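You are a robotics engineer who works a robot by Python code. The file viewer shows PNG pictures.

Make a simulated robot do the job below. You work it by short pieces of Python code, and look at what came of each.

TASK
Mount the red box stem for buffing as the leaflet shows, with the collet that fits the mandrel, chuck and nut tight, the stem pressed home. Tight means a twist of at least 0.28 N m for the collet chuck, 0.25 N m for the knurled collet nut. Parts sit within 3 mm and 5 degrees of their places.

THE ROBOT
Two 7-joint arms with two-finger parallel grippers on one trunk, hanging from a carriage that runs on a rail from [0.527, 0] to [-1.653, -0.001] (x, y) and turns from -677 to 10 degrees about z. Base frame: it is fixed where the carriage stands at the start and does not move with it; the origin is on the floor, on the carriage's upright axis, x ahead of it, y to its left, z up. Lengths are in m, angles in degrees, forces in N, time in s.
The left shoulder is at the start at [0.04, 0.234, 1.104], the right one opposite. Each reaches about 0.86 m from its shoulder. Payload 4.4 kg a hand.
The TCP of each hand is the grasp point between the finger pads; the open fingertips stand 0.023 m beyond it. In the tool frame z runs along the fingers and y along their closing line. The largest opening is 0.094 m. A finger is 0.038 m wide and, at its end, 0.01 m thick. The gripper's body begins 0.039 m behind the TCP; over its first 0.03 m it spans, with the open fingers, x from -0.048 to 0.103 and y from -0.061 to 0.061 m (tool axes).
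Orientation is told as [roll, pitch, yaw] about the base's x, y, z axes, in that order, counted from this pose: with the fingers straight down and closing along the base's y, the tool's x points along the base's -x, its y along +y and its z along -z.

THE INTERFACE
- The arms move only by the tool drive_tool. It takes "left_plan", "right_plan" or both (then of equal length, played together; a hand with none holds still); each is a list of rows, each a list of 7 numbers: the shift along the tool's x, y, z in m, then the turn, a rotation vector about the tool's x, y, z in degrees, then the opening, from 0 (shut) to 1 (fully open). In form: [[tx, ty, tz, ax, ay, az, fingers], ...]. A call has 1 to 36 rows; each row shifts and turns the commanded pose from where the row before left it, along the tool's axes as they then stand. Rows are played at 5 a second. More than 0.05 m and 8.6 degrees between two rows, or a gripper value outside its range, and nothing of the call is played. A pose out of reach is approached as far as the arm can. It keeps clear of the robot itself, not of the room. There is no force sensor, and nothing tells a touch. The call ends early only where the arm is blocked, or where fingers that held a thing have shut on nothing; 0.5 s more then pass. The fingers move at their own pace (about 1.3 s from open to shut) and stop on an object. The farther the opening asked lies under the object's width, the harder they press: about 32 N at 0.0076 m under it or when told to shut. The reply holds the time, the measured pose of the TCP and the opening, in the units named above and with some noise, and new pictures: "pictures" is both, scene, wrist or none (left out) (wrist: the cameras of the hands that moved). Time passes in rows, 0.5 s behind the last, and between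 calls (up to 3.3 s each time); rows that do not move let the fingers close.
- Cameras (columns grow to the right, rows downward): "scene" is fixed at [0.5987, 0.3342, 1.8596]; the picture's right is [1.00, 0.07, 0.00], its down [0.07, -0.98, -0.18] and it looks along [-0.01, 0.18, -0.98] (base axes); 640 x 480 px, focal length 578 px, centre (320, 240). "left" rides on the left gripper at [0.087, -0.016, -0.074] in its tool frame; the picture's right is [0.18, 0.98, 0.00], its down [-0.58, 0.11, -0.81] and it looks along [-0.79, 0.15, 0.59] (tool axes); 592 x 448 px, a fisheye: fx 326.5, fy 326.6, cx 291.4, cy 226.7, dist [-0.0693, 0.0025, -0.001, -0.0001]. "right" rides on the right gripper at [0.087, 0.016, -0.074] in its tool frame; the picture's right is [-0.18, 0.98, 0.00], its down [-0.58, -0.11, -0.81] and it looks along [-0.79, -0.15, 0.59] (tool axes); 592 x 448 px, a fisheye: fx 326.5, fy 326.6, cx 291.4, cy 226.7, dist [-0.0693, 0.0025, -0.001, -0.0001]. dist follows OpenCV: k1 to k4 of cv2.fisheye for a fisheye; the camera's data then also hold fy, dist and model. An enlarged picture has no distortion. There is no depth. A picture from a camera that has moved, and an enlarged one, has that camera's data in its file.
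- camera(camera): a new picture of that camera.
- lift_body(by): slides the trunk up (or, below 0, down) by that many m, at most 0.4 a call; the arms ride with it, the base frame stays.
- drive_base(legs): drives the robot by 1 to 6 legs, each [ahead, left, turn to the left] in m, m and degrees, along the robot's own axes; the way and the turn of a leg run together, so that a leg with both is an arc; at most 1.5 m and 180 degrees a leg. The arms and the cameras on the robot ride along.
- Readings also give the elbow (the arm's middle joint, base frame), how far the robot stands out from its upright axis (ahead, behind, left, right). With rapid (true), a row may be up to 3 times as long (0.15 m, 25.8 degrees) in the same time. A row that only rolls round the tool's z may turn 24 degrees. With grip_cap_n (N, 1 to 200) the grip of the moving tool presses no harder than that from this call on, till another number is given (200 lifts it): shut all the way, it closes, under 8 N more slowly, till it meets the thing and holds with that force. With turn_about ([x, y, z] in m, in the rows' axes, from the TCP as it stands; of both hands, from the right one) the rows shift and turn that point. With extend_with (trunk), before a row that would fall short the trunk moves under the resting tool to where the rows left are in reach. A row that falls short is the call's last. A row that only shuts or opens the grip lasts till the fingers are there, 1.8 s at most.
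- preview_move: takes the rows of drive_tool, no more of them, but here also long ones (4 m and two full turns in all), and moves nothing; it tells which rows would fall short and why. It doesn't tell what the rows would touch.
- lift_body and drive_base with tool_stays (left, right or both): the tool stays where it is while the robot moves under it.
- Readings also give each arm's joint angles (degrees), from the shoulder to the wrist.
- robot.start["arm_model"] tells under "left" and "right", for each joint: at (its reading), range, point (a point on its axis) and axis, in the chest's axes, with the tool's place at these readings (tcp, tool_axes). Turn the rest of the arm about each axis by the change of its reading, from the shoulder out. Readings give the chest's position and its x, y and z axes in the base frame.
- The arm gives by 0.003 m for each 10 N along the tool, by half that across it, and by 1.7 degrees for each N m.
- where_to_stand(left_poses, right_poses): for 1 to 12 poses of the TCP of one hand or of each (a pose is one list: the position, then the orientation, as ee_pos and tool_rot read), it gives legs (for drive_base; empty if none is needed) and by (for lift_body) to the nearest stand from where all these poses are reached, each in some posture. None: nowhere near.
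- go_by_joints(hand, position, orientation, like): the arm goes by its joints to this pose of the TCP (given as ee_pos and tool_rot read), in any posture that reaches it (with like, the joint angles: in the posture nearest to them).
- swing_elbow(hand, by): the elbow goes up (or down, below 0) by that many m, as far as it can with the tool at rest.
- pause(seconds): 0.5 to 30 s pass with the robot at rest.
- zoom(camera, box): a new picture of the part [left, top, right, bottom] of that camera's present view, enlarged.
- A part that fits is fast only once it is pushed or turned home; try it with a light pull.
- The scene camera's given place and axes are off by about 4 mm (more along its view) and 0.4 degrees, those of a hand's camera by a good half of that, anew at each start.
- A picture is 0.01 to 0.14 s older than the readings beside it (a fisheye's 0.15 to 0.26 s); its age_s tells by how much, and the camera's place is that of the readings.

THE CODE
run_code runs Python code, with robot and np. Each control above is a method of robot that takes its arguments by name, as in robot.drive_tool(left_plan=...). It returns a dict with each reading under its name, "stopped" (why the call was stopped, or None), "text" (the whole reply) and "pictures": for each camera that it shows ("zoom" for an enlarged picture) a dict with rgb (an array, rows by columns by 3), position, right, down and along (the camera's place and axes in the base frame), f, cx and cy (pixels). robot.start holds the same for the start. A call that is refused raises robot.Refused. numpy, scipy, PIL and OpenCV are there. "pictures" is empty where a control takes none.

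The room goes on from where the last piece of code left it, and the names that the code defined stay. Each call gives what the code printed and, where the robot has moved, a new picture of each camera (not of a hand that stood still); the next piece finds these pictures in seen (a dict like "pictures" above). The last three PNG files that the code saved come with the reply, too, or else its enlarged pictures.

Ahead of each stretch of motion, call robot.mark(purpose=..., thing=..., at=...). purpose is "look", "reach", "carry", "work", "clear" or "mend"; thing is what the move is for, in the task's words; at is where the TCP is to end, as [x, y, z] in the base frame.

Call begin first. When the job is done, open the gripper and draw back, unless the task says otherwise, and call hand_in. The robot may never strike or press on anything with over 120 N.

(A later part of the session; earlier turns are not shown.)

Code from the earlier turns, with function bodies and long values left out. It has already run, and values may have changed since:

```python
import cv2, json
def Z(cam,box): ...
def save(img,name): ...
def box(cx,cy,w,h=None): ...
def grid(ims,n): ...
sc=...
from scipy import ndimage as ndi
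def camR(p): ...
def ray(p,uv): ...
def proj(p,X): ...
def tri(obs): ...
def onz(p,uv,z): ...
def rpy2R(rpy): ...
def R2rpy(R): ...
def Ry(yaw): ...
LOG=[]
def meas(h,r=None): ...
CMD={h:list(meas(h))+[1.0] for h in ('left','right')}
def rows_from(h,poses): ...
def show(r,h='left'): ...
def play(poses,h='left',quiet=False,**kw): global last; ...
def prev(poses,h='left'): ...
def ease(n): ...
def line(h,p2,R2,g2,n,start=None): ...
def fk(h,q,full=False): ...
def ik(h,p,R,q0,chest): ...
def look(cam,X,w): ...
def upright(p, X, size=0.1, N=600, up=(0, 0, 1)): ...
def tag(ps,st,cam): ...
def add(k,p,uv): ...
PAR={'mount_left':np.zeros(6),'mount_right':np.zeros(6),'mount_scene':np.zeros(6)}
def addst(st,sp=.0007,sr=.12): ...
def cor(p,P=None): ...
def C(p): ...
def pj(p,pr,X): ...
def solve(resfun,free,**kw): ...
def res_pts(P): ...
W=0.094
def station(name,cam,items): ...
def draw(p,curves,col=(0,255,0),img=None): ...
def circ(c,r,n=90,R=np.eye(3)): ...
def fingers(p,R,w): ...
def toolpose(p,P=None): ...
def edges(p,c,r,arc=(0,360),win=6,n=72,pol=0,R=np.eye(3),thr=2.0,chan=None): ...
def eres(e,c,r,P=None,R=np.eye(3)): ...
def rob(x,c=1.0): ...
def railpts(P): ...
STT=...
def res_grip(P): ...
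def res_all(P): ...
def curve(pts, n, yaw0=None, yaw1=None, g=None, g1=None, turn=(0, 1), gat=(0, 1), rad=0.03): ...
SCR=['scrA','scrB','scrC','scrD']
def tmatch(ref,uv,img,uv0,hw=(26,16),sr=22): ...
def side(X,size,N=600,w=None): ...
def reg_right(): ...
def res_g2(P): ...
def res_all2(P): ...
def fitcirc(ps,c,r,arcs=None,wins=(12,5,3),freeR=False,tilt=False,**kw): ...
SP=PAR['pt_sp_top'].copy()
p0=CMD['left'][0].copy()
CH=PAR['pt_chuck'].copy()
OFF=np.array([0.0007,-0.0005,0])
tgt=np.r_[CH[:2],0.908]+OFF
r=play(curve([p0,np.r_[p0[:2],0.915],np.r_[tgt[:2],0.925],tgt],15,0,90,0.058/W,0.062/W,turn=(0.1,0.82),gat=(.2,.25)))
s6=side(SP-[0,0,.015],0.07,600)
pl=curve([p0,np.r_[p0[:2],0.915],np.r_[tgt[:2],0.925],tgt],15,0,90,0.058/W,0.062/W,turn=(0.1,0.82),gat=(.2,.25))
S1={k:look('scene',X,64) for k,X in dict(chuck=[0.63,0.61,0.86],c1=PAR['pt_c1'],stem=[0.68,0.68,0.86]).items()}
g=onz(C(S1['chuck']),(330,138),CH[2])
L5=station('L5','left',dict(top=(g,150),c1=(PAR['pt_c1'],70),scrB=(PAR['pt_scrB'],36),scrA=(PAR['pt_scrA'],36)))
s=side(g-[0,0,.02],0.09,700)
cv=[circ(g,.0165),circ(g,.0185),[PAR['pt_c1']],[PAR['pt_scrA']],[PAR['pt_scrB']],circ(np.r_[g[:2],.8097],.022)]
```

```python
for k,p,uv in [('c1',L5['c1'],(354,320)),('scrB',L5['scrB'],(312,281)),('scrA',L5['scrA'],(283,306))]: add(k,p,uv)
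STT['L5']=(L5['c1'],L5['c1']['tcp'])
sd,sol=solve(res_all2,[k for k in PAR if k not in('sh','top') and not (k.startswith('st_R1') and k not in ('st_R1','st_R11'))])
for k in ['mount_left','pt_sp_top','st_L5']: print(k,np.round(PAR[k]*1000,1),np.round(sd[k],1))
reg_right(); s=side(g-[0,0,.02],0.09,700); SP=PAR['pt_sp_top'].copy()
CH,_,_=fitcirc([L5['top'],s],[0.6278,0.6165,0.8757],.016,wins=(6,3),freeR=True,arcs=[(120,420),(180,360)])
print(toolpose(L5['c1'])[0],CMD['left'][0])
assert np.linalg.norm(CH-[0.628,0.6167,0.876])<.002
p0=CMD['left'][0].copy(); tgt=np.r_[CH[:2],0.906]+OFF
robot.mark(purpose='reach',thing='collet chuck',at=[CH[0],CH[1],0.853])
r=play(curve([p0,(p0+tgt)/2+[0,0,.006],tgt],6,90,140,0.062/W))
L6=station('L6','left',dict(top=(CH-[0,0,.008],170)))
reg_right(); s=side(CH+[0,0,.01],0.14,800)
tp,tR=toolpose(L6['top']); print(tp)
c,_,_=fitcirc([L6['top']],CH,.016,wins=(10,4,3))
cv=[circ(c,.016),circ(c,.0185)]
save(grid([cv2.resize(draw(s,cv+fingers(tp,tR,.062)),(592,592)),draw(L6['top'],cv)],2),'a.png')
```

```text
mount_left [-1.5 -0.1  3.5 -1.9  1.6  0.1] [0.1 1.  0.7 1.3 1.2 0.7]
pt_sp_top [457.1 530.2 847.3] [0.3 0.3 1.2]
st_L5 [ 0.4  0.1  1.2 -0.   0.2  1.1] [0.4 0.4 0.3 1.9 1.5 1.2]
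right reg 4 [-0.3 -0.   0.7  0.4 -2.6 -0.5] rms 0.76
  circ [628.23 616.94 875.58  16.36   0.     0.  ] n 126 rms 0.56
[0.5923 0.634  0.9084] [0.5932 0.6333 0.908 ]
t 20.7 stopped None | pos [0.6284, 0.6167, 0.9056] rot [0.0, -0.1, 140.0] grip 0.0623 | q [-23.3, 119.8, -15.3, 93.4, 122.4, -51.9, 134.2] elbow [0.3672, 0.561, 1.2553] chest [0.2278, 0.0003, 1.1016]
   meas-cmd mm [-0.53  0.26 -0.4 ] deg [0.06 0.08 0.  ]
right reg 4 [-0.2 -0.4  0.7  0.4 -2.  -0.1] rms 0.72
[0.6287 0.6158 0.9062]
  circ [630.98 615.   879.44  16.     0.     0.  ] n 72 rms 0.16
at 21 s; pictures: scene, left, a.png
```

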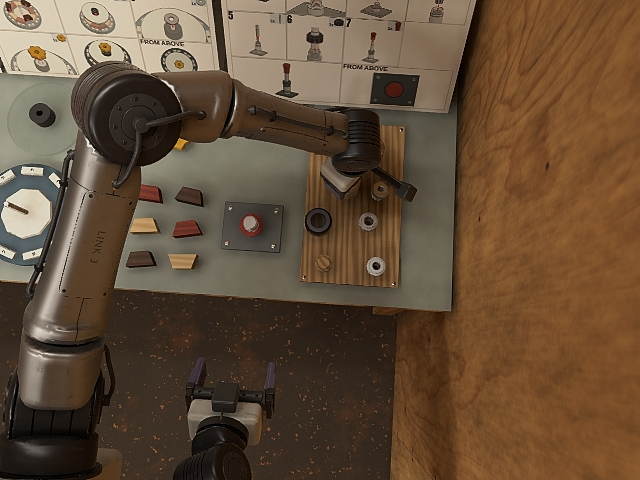

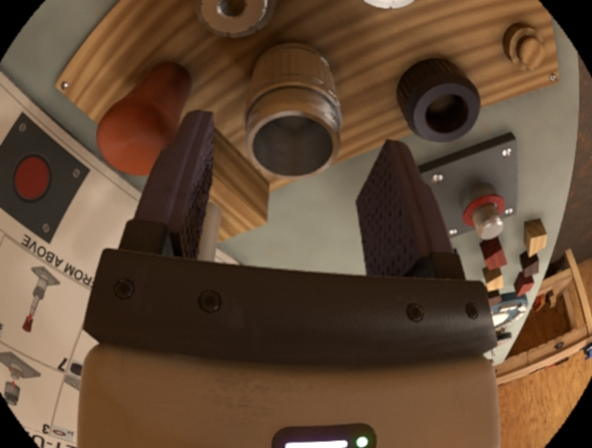

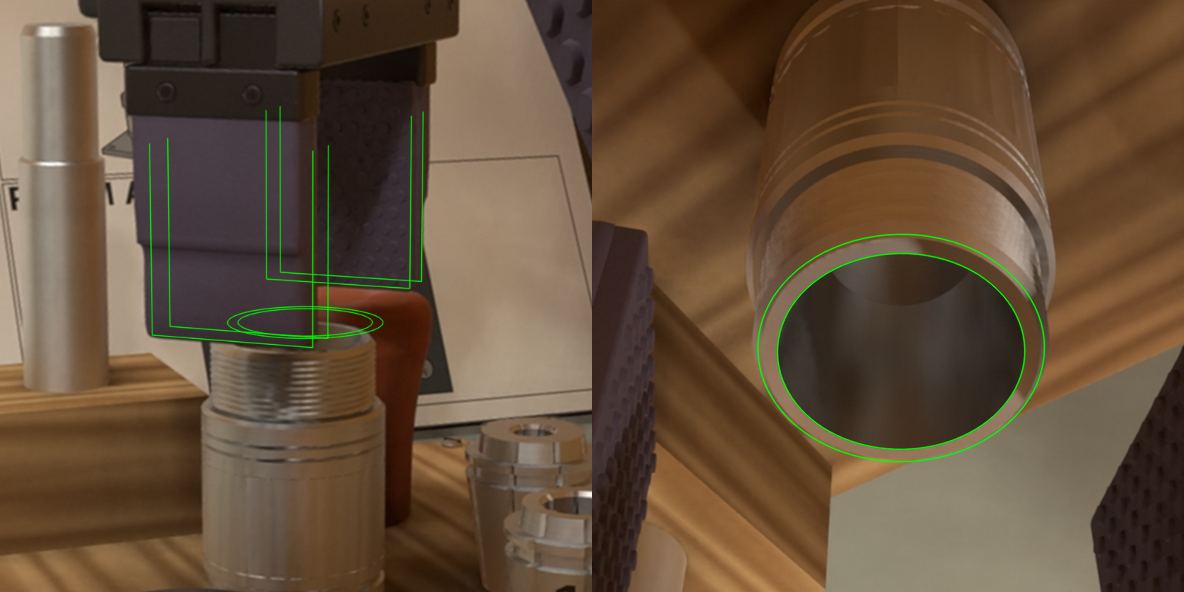

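```python
c,_,_=fitcirc([L6['top']],CH,.0165,wins=(10,4,3))
d=c-tp; print('chuck top - tcp',d*1000,'tool',tR.T@d*1000)
assert np.linalg.norm(d[:2])<.002
p0=CMD['left'][0].copy(); tgt=p0+d+[0,0,-0.025]
robot.mark(purpose='reach',thing='collet chuck',at=tgt.tolist())
r=play(curve([p0,tgt],6,140,140,0.060/W)+[(tgt,Ry(140),0.0)],grip_cap_n=200)
L7=station('L7','left',dict(b=(np.r_[CH[:2],.83],190)))
reg_right(); s=side(CH-[0,0,.02],0.14,800)
tp,tR=toolpose(L7['b']); print(tp)
cv=[circ(np.r_[CH[:2],z],.022) for z in (.8097,.858)]
save(grid([cv2.resize(draw(s,cv+fingers(tp,tR,.043)),(592,592)),draw(L7['b'],cv)],2),'a.png')
```

```text
circ [628.7  616.25 876.35  16.5    0.     0.  ] n 72 rms 0.16
chuck top - tcp [ -0.0496   0.4227 -29.811 ] tool [-0.2881 -0.2821 29.8113]
t 23.9 stopped None | pos [0.6283, 0.6178, 0.8506] rot [0.1, -0.1, 139.9] grip 0.044 | q [-32.8, 116.9, -10.6, 91.7, 119.4, -47.0, 135.6] elbow [0.3828, 0.5704, 1.2229] chest [0.2278, 0.0003, 1.1016]
   meas-cmd mm [-0.58  0.94 -0.59] deg [-0.01  0.14 -0.1 ]
right reg 4 [-0.2 -0.2  0.7  0.6 -2.3  0.2] rms 0.64
[0.6284 0.6168 0.8517]
at 24 s; pictures: scene, left, a.png
```

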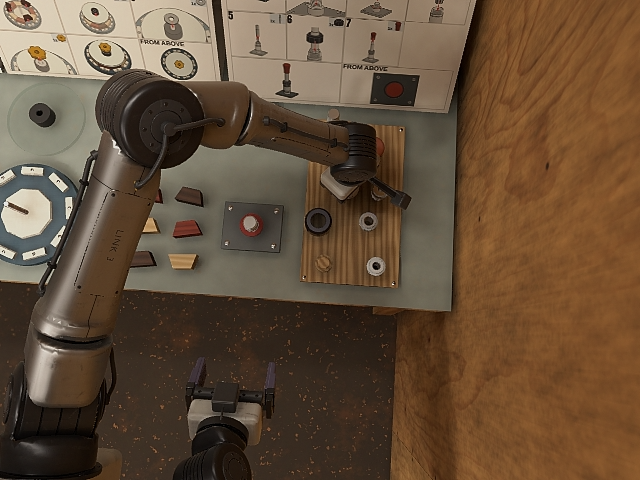

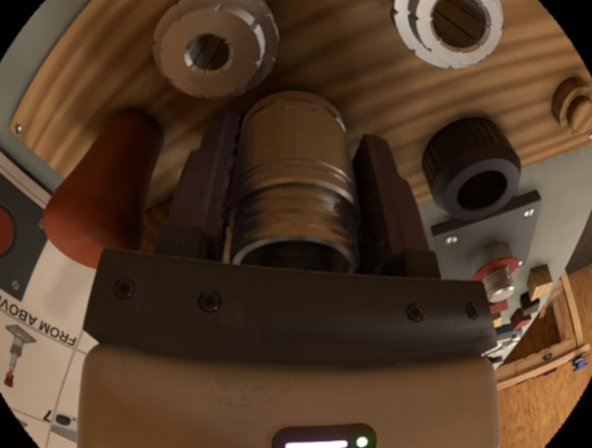

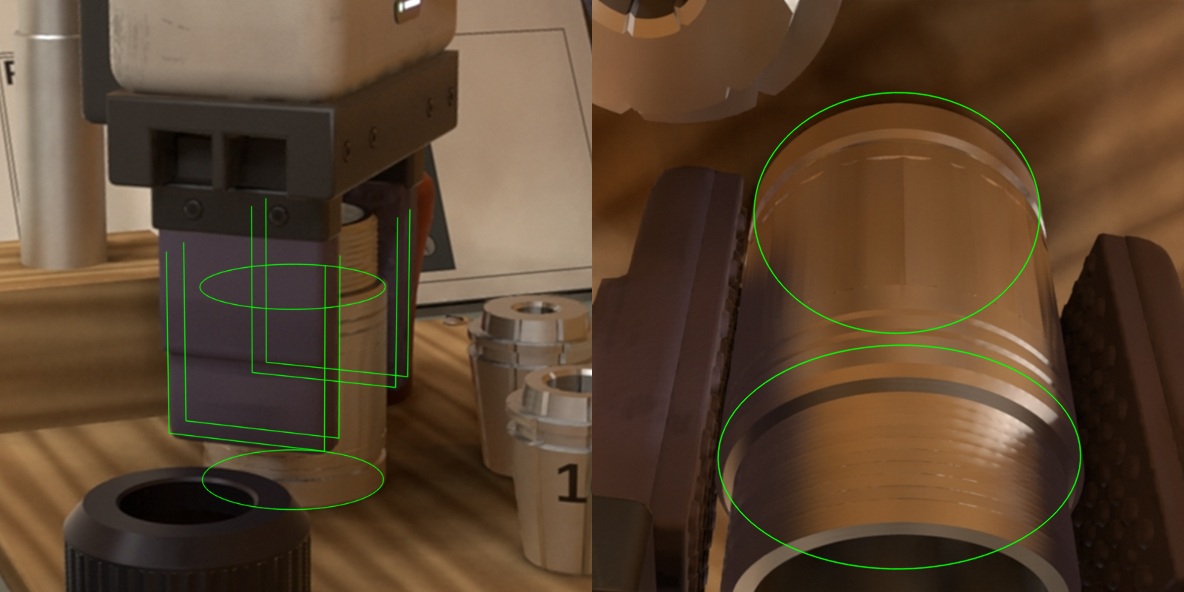

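```python
p0=CMD['left'][0].copy(); tgt=np.r_[SP[:2],0.8955]+OFF
robot.mark(purpose='carry',thing='collet chuck',at=[SP[0],SP[1],0.885])
pl=curve([p0,np.r_[p0[:2],0.915],np.r_[tgt[:2],0.92],tgt],15,140,140,0.0)
prev(pl)
r=play(pl)
L8=station('L8','left',dict(b=(SP+[0,0,.005],170),scrD=(PAR['pt_scrD'],50),scrB=(PAR['pt_scrB'],50),scrC=(PAR['pt_scrC'],50),top=(SP+[0,0,.065],190)))
reg_right(); s=side(SP+[0,0,.02],0.12,900)
tp,tR=toolpose(L8['b']); print(tp,R2rpy(tR))
cv=[circ(np.r_[SP[:2],z],.022) for z in (.854,.903)]+[[PAR['pt_'+k]] for k in SCR]
save(draw(s,cv),'a.png');save(grid([draw(v,cv) for v in L8.values()],3),'b.png')
```

```text
every row is in reach
t 27.2 stopped None | pos [0.4569, 0.5303, 0.8958] rot [0.1, -0.2, 140.0] grip 0.044 | q [-2.5, 133.4, -50.4, 130.1, 109.1, -27.0, 147.8] elbow [0.2976, 0.5247, 1.341] chest [0.2271, 0.0008, 1.1044]
   meas-cmd mm [-0.86  0.6   0.3 ] deg [0.05 0.22 0.  ]
right reg 4 [ 0.2 -0.2  0.5  0.7 -2.   0.3] rms 0.56
[0.4561 0.5303 0.8948] [  0.1051  -0.1239 140.0104]
at 27 s; pictures: scene, left, a.png, b.png
```

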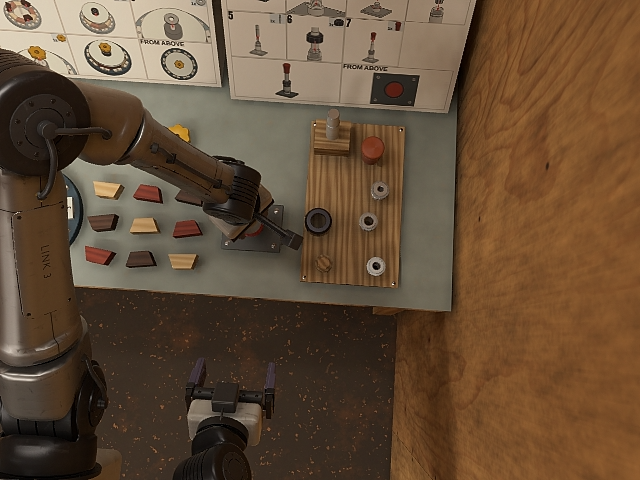

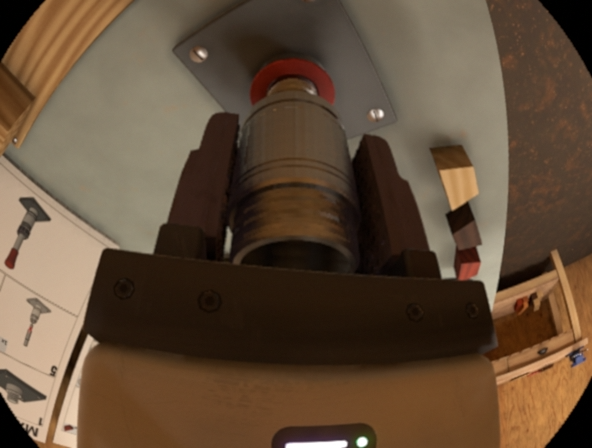

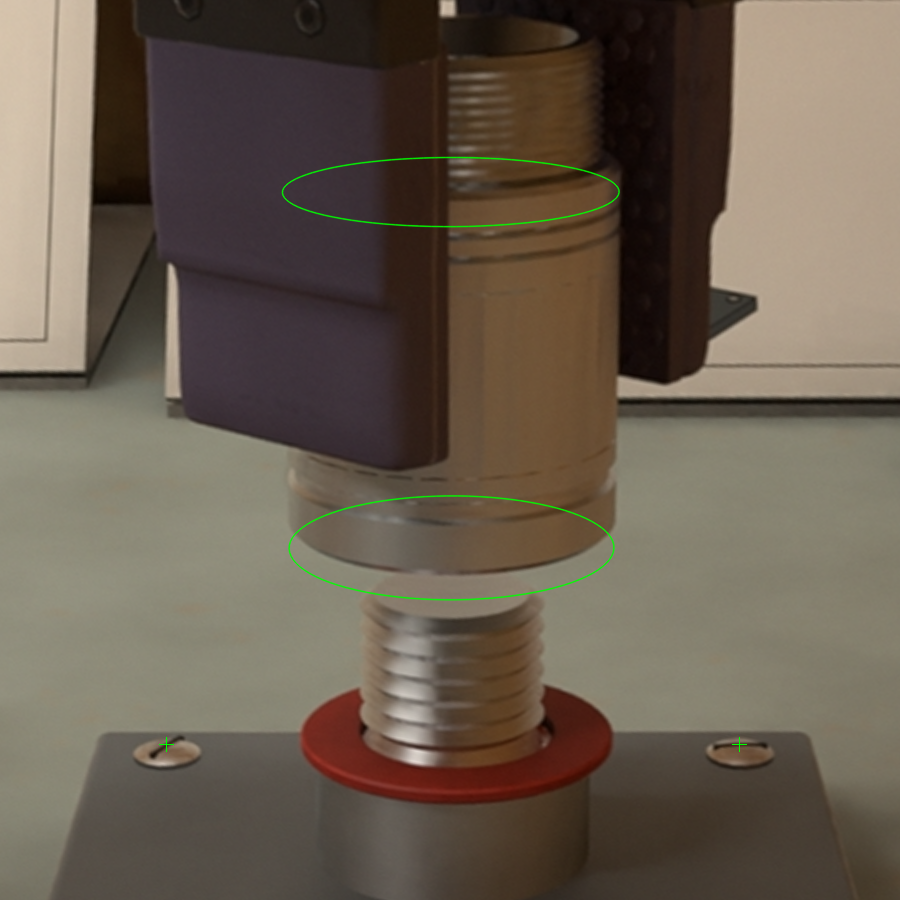

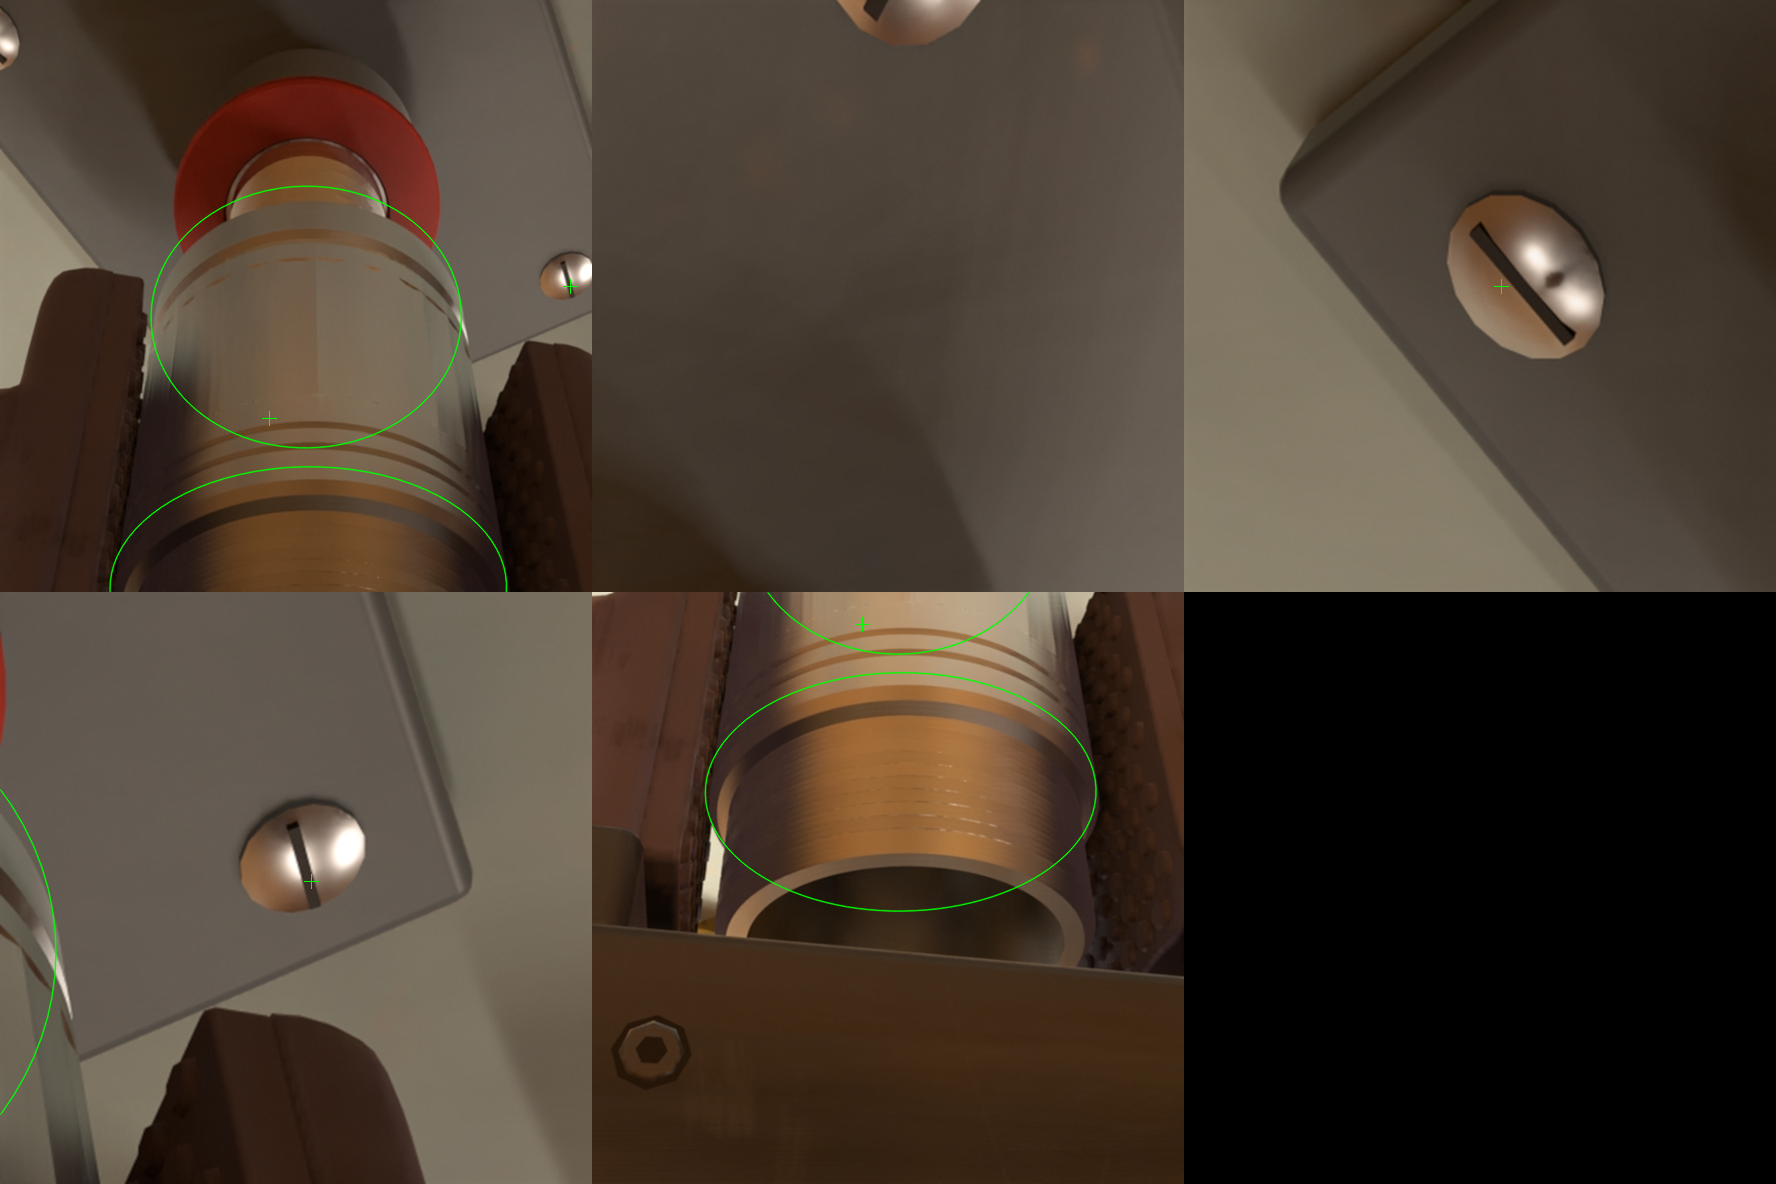

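```python
for k,p,uv in [('scrB',L8['scrB'],(338,285)),('scrC',L8['scrC'],(303,274))]: add(k,p,uv)
STT['L8']=(L8['b'],L8['b']['tcp'])
FREE=lambda:[k for k in PAR if k not in('sh','top') and (not k.startswith('st_') or k[3:] in STT or k[3:] in('R0','R1','R2','R3','R11'))]
sd,sol=solve(res_all2,FREE())
for k in ['mount_left','pt_sp_top','st_L8']: print(k,np.round(PAR[k]*1000,1),np.round(sd[k],1))
SP=PAR['pt_sp_top'].copy()
tp,tR=toolpose(L8['b']); print(tp,R2rpy(tR),CMD['left'][0])
reg_right(); s=side(SP+[0,0,.02],0.12,900)
c,_,_=fitcirc([L8['top']],tp+[0,0,.025],.0165,arcs=[(-110,30)],wins=(12,5,3),pol=1)
print(tR.T@(c-tp)*1000)
c2,r2,_=fitcirc([L8['b'],s],np.r_[SP[:2],.8575],.022,arcs=[(-95,15),(190,350)],wins=(8,4,3),freeR=True)
print(tR.T@(c2-tp)*1000)
```

```text
mount_left [-1.4  0.1  3.1 -2.2  1.2  0.1] [0.1 1.  0.7 1.3 1.2 0.7]
pt_sp_top [456.9 530.2 847. ] [0.3 0.3 1.2]
st_L8 [ 0.9 -0.1  2.3 -0.4  1.5 -0.8] [0.4 0.4 0.4 1.8 1.8 1.5]
[0.4569 0.5301 0.8973] [  0.1797  -0.1746 139.9651] [0.4578 0.5297 0.8955]
right reg 4 [ 0.4  0.1  0.3  0.7 -1.9  1. ] rms 0.59
  circ [456.5  530.47 923.2   16.5    0.     0.  ] n 72 rms 0.11
[ -0.5889   0.0753 -25.9407]
  circ [456.77 529.99 856.93  21.28   0.     0.  ] n 141 rms 0.65
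[ 0.128   0.0613 40.3295]
at 27 s; pictures: 235_zoom.png, 237_zoom.png
```

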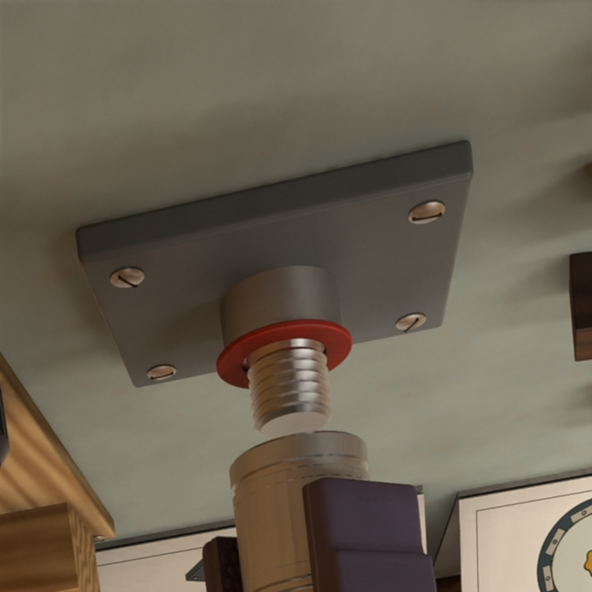

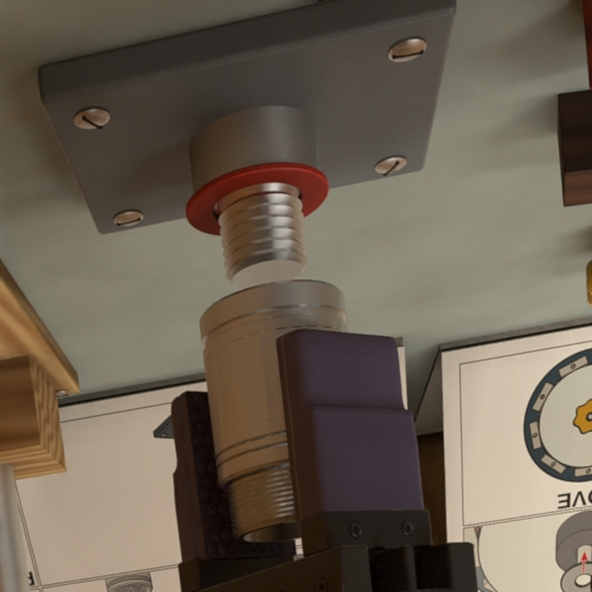

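```python
def zfit(p,c,r,arc,rng=0.012,**kw):
    best=None
    im=ndi.gaussian_filter(np.asarray(p['rgb']).astype(float),(1,1,0)); gy=np.linalg.norm(np.gradient(im,axis=0),axis=-1)
    ph=np.radians(np.linspace(*arc,40)); pr=cor(p); zs=c[2]+np.arange(-rng,rng,.00005); sc_=[]
    for z in zs:
        uv=pj(p,pr,np.c_[c[0]+r*np.cos(ph),c[1]+r*np.sin(ph),z+0*ph])-.5
        sc_.append(ndi.map_coordinates(gy,[uv[:,1],uv[:,0]],order=1).mean())
    sc_=np.array(sc_); pk=[i for i in range(1,len(zs)-1) if sc_[i]>sc_[i-1] and sc_[i]>=sc_[i+1]]
    pk=sorted(pk,key=lambda i:-sc_[i])[:4]
    return [(round(zs[i]*1000,2),round(sc_[i],1)) for i in pk]
print(zfit(s,np.r_[SP[:2],.857],.0213,(220,320),.005))
p0=CMD['left'][0].copy(); AX=p0[:2]+[0.0001,0.0002]
robot.mark(purpose='carry',thing='collet chuck',at=[SP[0],SP[1],0.88])
r=play([(np.r_[AX,p0[2]-z],Ry(140),0) for z in (.003,.007,.010,.0125,.0145,.016)])
reg_right(); s=side(SP+[0,0,.01],0.10,700)
print(zfit(s,np.r_[SP[:2],.842],.0213,(220,320),.005))
save(draw(s,[circ(np.r_[SP[:2],.8569-.016],.0213)]),'a.png')
```

```text
[(np.float64(856.85), np.float64(23.1)), (np.float64(857.45), np.float64(9.5)), (np.float64(856.15), np.float64(1.5)), (np.float64(854.45), np.float64(0.8))]
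t 28.6 stopped None | pos [0.4565, 0.5299, 0.8825] rot [0.1, -0.1, 139.9] grip 0.044 | q [-5.4, 132.3, -49.9, 129.7, 106.2, -24.8, 150.5] elbow [0.311, 0.5255, 1.3358] chest [0.2271, 0.0011, 1.1046]
   meas-cmd mm [-1.36  0.    3.  ] deg [-0.01  0.14 -0.1 ]
right reg 4 [ 0.4 -0.1  0.3  0.5 -1.8  1.2] rms 0.62
[(np.float64(840.25), np.float64(16.0)), (np.float64(839.7), np.float64(14.3)), (np.float64(846.3), np.float64(7.1)), (np.float64(837.35), np.float64(5.0))]
at 29 s; pictures: scene, left, a.png
```

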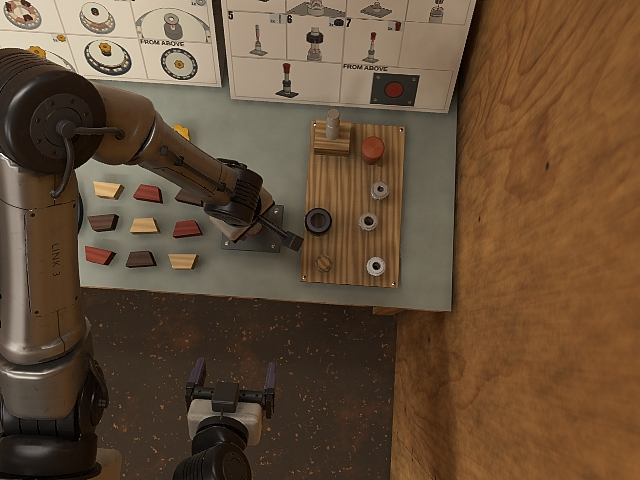

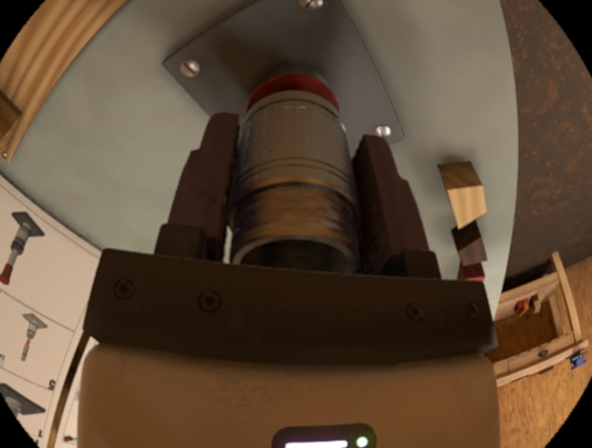

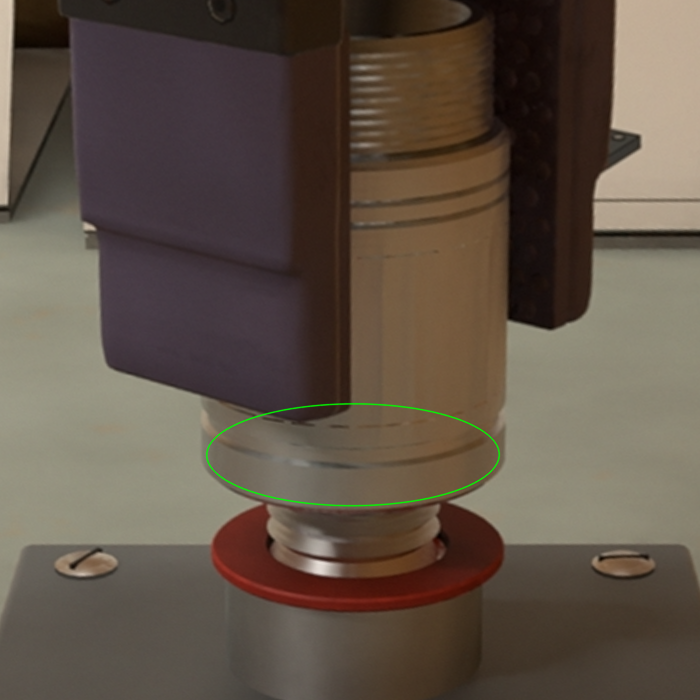

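```python
p0=CMD['left'][0].copy()
r=play([(np.r_[AX,p0[2]-z],Ry(140),0) for z in (.002,.004,.006)])
reg_right(); s=side(SP+[0,0,.0],0.08,700)
print(zfit(s,np.r_[SP[:2],.836],.0213,(220,320),.005))
save(draw(s,[circ(np.r_[SP[:2],.8403-.006],.0213)]),'a.png')
```

```text
t 29.4 stopped None | pos [0.4565, 0.5299, 0.8824] rot [0.1, -0.1, 139.9] grip 0.044 | q [-5.6, 132.3, -49.8, 129.8, 106.0, -24.7, 150.8] elbow [0.3095, 0.5296, 1.3363] chest [0.2273, 0.0018, 1.1048]
   meas-cmd mm [-1.36  0.    8.9 ] deg [-0.01  0.14 -0.1 ]
right reg 4 [-0.4 -0.2 -0.1 -0.  -1.9  1.8] rms 0.54
[(np.float64(840.25), np.float64(18.1)), (np.float64(839.7), np.float64(15.2)), (np.float64(832.5), np.float64(9.3)), (np.float64(833.25), np.float64(9.1))]
at 29 s; pictures: scene, a.png
```

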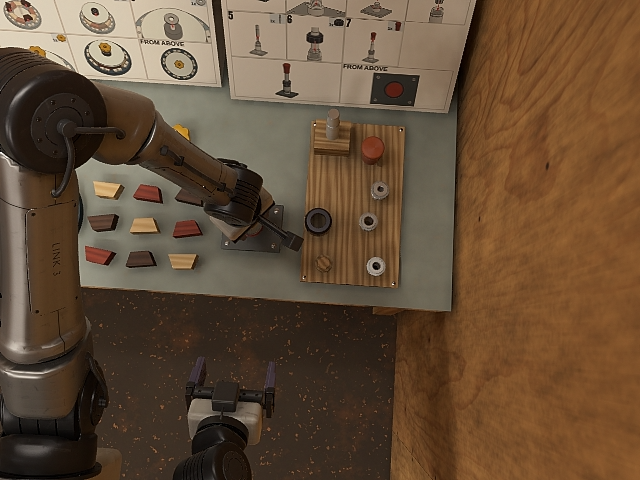

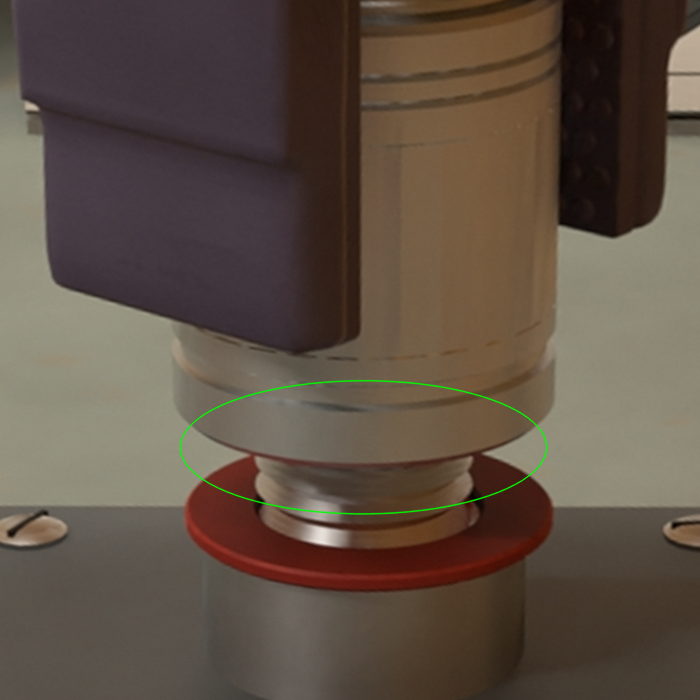

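```python
YAW=[140.]
def twist(y0,y1,z0,z1,g,step=22,ax=None,pre=None):
    ax=AX if ax is None else ax
    n=1
    while np.max(np.diff(np.r_[0,ease(n)]))*abs(y1-y0)>step: n+=1
    return [(np.r_[ax,z0+(z1-z0)*s_],Ry(y0+(y1-y0)*s_),g) for s_ in ease(n)]
pl=twist(140,-174,0.8785,0.8757,0.0)
print(len(pl)); prev(pl)
robot.mark(purpose='work',thing='collet chuck',at=[SP[0],SP[1],0.879])
try:
    r=play(pl)
except robot.Refused as e:
    print('refused',e)
reg_right(); s=side(SP+[0,0,.0],0.08,700)
print(zfit(s,np.r_[SP[:2],.838],.0213,(220,320),.004))
save(s['rgb'],'a.png')
```

```text
17
every row is in reach
t 33.2 stopped None | pos [0.4563, 0.5311, 0.8787] rot [0.0, 0.0, -173.9] grip 0.044 | q [18.4, 121.4, -57.9, 129.7, 94.2, -44.3, -156.9] elbow [0.2292, 0.5666, 1.2694] chest [0.2276, -0.0003, 1.1044]
   meas-cmd mm [-1.56  1.2   3.  ] deg [0.  0.  0.1]
right reg 4 [-0.5 -0.3  1.1  1.7 -3.   1.3] rms 0.92
[(np.float64(837.6), np.float64(17.4)), (np.float64(837.05), np.float64(7.3)), (np.float64(834.9), np.float64(2.8)), (np.float64(834.25), np.float64(2.4))]
at 33 s; pictures: scene, left, a.png
```

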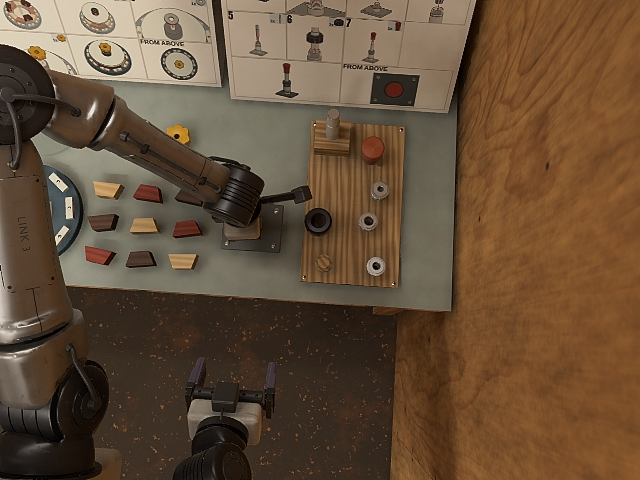

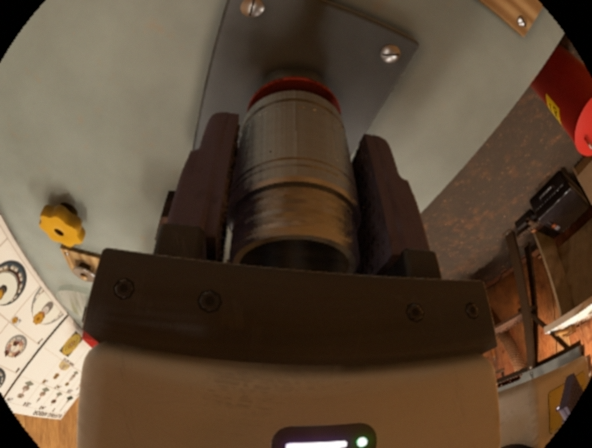

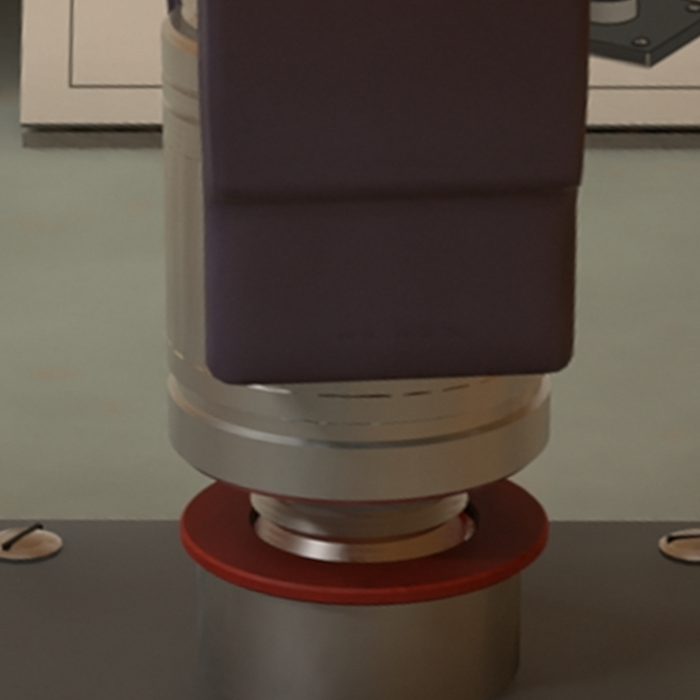

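```python
def stroke(zg,dz,gopen,y0=140,y1=-176,ycur=None,**kw):
    p,R,g=CMD['left']; yc=YAW[0] if ycur is None else ycur
    pl=[(p,R,gopen)]+twist(yc,y0,p[2],zg,gopen,step=23.9)
    pl+=[(pl[-1][0],pl[-1][1],0.0)]+twist(y0,y1,zg,zg-dz,0.0,step=23.9)
    r=play(pl,**kw); YAW[0]=y1
    return r
YAW[0]=-174; zc=0.8376
for i in range(3):
    robot.mark(purpose='work',thing='collet chuck',at=[SP[0],SP[1],zc+0.0405-.003])
    r=stroke(zc+0.0405,0.0035,0.056/W)
    reg_right(); s=side(SP+[0,0,-.005],0.08,700)
    zz=zfit(s,np.r_[SP[:2],zc-.002],.0213,(220,320),.003); print(zz)
    dz=zc-zz[0][0]/1000; zc=zz[0][0]/1000
    if r['stopped'] or not 0.002<dz<0.0036: break
save(s['rgb'],'a.png')
```

```text
t 41.7 stopped None | pos [0.4567, 0.5312, 0.8753] rot [0.1, -0.1, -176.5] grip 0.044 | q [18.6, 120.8, -58.5, 129.5, 93.5, -44.3, -159.2] elbow [0.2295, 0.567, 1.2697] chest [0.2276, -0.0004, 1.1038]
   meas-cmd mm [-1.16  1.3   0.7 ] deg [-0.11  0.09 -0.5 ]
right reg 4 [-0.5 -0.3  1.1  1.6 -3.1  1.1] rms 0.95
[(np.float64(834.75), np.float64(17.9)), (np.float64(833.35), np.float64(3.2)), (np.float64(838.45), np.float64(0.4)), (np.float64(838.1), np.float64(0.4))]
t 50.3 stopped None | pos [0.4569, 0.53, 0.8703] rot [0.0, -0.1, -176.4] grip 0.044 | q [17.4, 120.4, -58.1, 129.3, 92.6, -43.8, -158.3] elbow [0.2334, 0.5681, 1.2697] chest [0.2276, -0.0004, 1.104]
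   meas-cmd mm [-0.96  0.1  -1.45] deg [-0.01  0.1  -0.4 ]
right reg 4 [-0.4 -0.3  1.1  1.8 -3.1  1.5] rms 0.97
[(np.float64(831.9), np.float64(18.1)), (np.float64(830.25), np.float64(6.6)), (np.float64(833.5), np.float64(0.4)), (np.float64(834.7), np.float64(0.4))]
t 58.7 stopped None | pos [0.4573, 0.5307, 0.8662] rot [0.2, -0.1, -176.5] grip 0.0439 | q [15.7, 120.4, -57.7, 129.2, 92.3, -42.3, -158.1] elbow [0.24, 0.5718, 1.2709] chest [0.2276, -0.0004, 1.1034]
   meas-cmd mm [-0.56  0.8  -2.7 ] deg [-0.21  0.09 -0.5 ]
right reg 4 [-0.5 -0.3  1.1  1.7 -2.9  1.4] rms 0.94
[(np.float64(829.15), np.float64(18.6)), (np.float64(828.7), np.float64(15.4)), (np.float64(827.15), np.float64(12.5)), (np.float64(828.0), np.float64(2.8))]
at 59 s; pictures: scene, left, a.png
```

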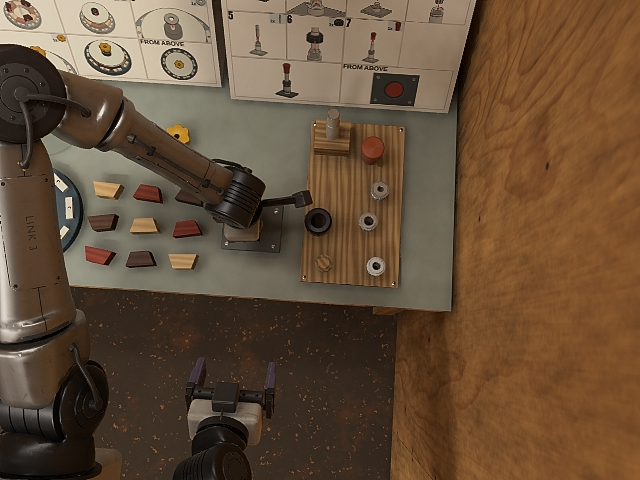

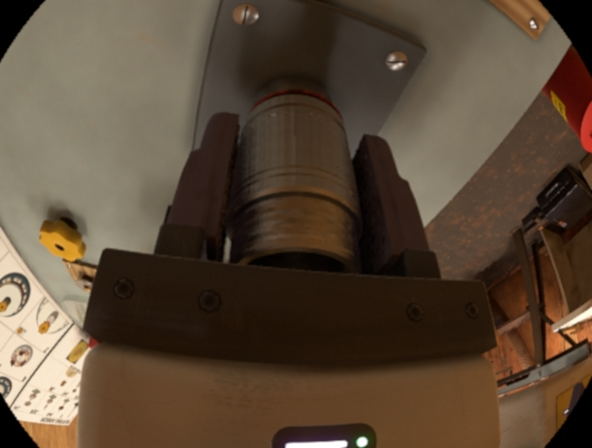

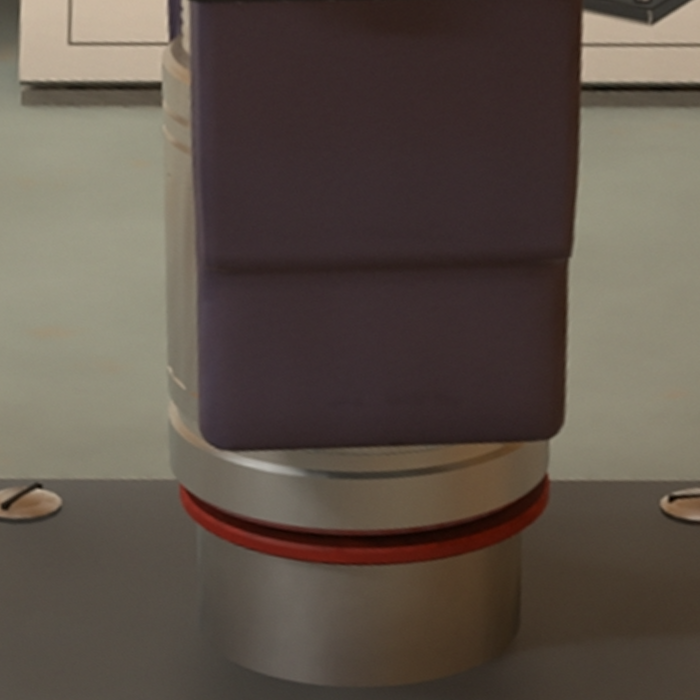

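```python
robot.mark(purpose='work',thing='collet chuck',at=[SP[0],SP[1],0.868])
r=stroke(zc+0.0408,0.002,0.056/W,y0=130,y1=-60)
reg_right(); s=side(SP+[0,0,-.01],0.07,700)
print(zfit(s,np.r_[SP[:2],.828],.0213,(220,320),.003),zfit(s,np.r_[SP[:2],.834],.022,(220,320),.002))
za=Z('left',[215,70,375,230])
save(grid([cv2.resize(s['rgb'],(592,592)),za['rgb']],2),'a.png')
```

```text
t 66.1 stopped None | pos [0.4563, 0.5315, 0.8643] rot [0.0, 0.0, -58.6] grip 0.0436 | q [13.2, 120.9, -56.7, 129.1, 92.3, -40.5, -39.8] elbow [0.2463, 0.5685, 1.2709] chest [0.2276, -0.0005, 1.1036]
   meas-cmd mm [-1.56  1.6  -3.65] deg [0.  0.  1.4]
right reg 4 [-0.4 -0.6  1.2  1.5 -2.9  1.2] rms 1.08
[(np.float64(827.45), np.float64(16.4)), (np.float64(826.7), np.float64(6.1)), (np.float64(828.75), np.float64(0.6)), (np.float64(830.8), np.float64(0.5))] [(np.float64(833.85), np.float64(8.9)), (np.float64(834.8), np.float64(7.5)), (np.float64(835.85), np.float64(1.1)), (np.float64(833.2), np.float64(0.5))]
at 66 s; pictures: scene, left, a.png
```

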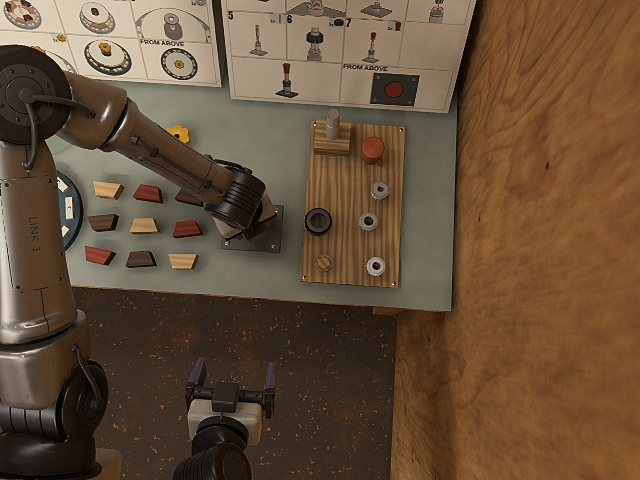

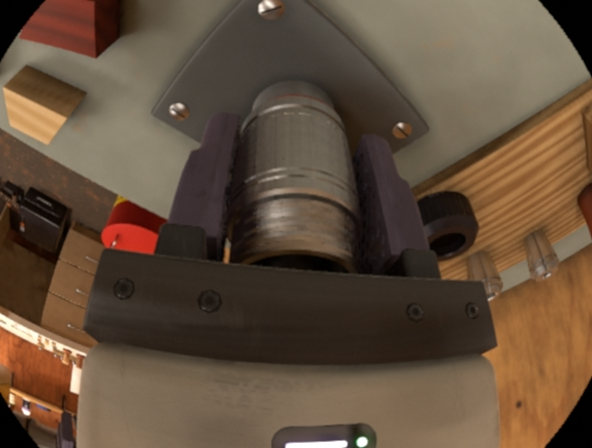

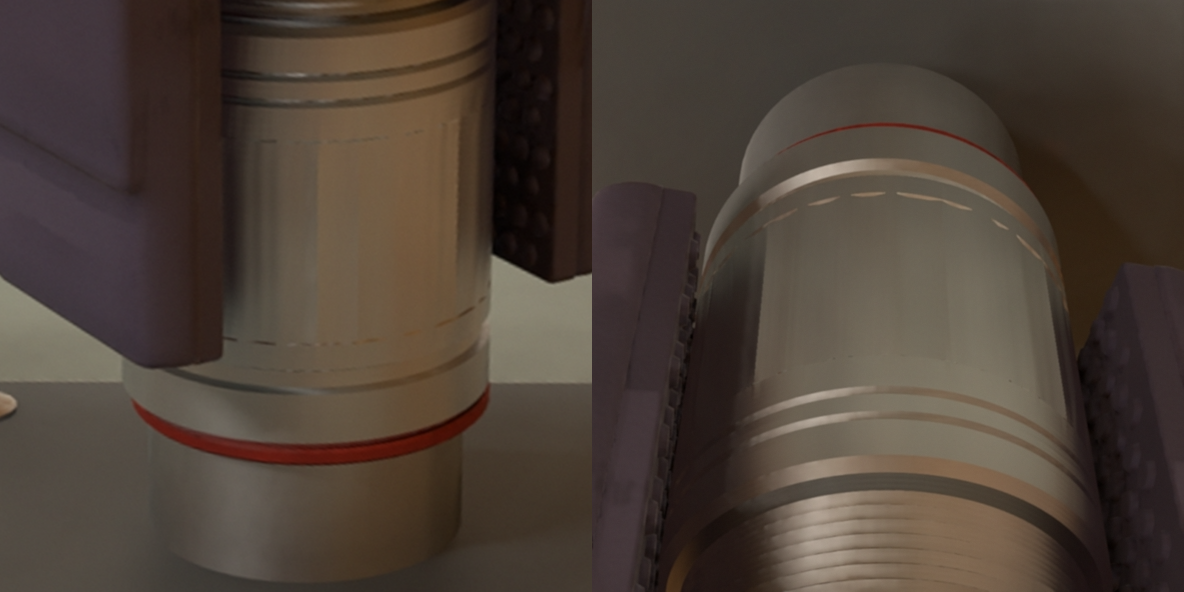

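```python
sa=s; p0=CMD['left'][0].copy()
r=play([(p0,Ry(y),0) for y in (-62,-64,-66)]); YAW[0]=-66
reg_right(); s=side(SP+[0,0,-.01],0.07,700)
print(zfit(s,np.r_[SP[:2],.828],.0213,(220,320),.003))
zb=Z('left',[215,70,375,230])
save(np.vstack([cv2.resize(x['rgb'][330:480,230:630],None,fx=3,fy=3,interpolation=cv2.INTER_CUBIC) for x in (sa,s)]),'a.png')
save(np.vstack([cv2.resize(x['rgb'][140:290,100:500],None,fx=2,fy=2,interpolation=cv2.INTER_CUBIC) for x in (za,zb)]),'b.png')
```

```text
t 67.0 stopped None | pos [0.4566, 0.5311, 0.8638] rot [0.0, -0.1, -65.0] grip 0.0439 | q [13.4, 120.9, -56.9, 129.1, 92.3, -40.6, -46.4] elbow [0.2463, 0.5685, 1.2709] chest [0.2276, -0.0005, 1.1036]
   meas-cmd mm [-1.26  1.2  -4.15] deg [-0.09 -0.04  1.  ]
right reg 4 [-0.4 -0.7  1.2  1.6 -2.7  1.5] rms 1.07
[(np.float64(827.5), np.float64(17.1)), (np.float64(826.8), np.float64(6.5)), (np.float64(830.4), np.float64(0.6)), (np.float64(830.25), np.float64(0.6))]
at 67 s; pictures: scene, left, a.png, b.png
```

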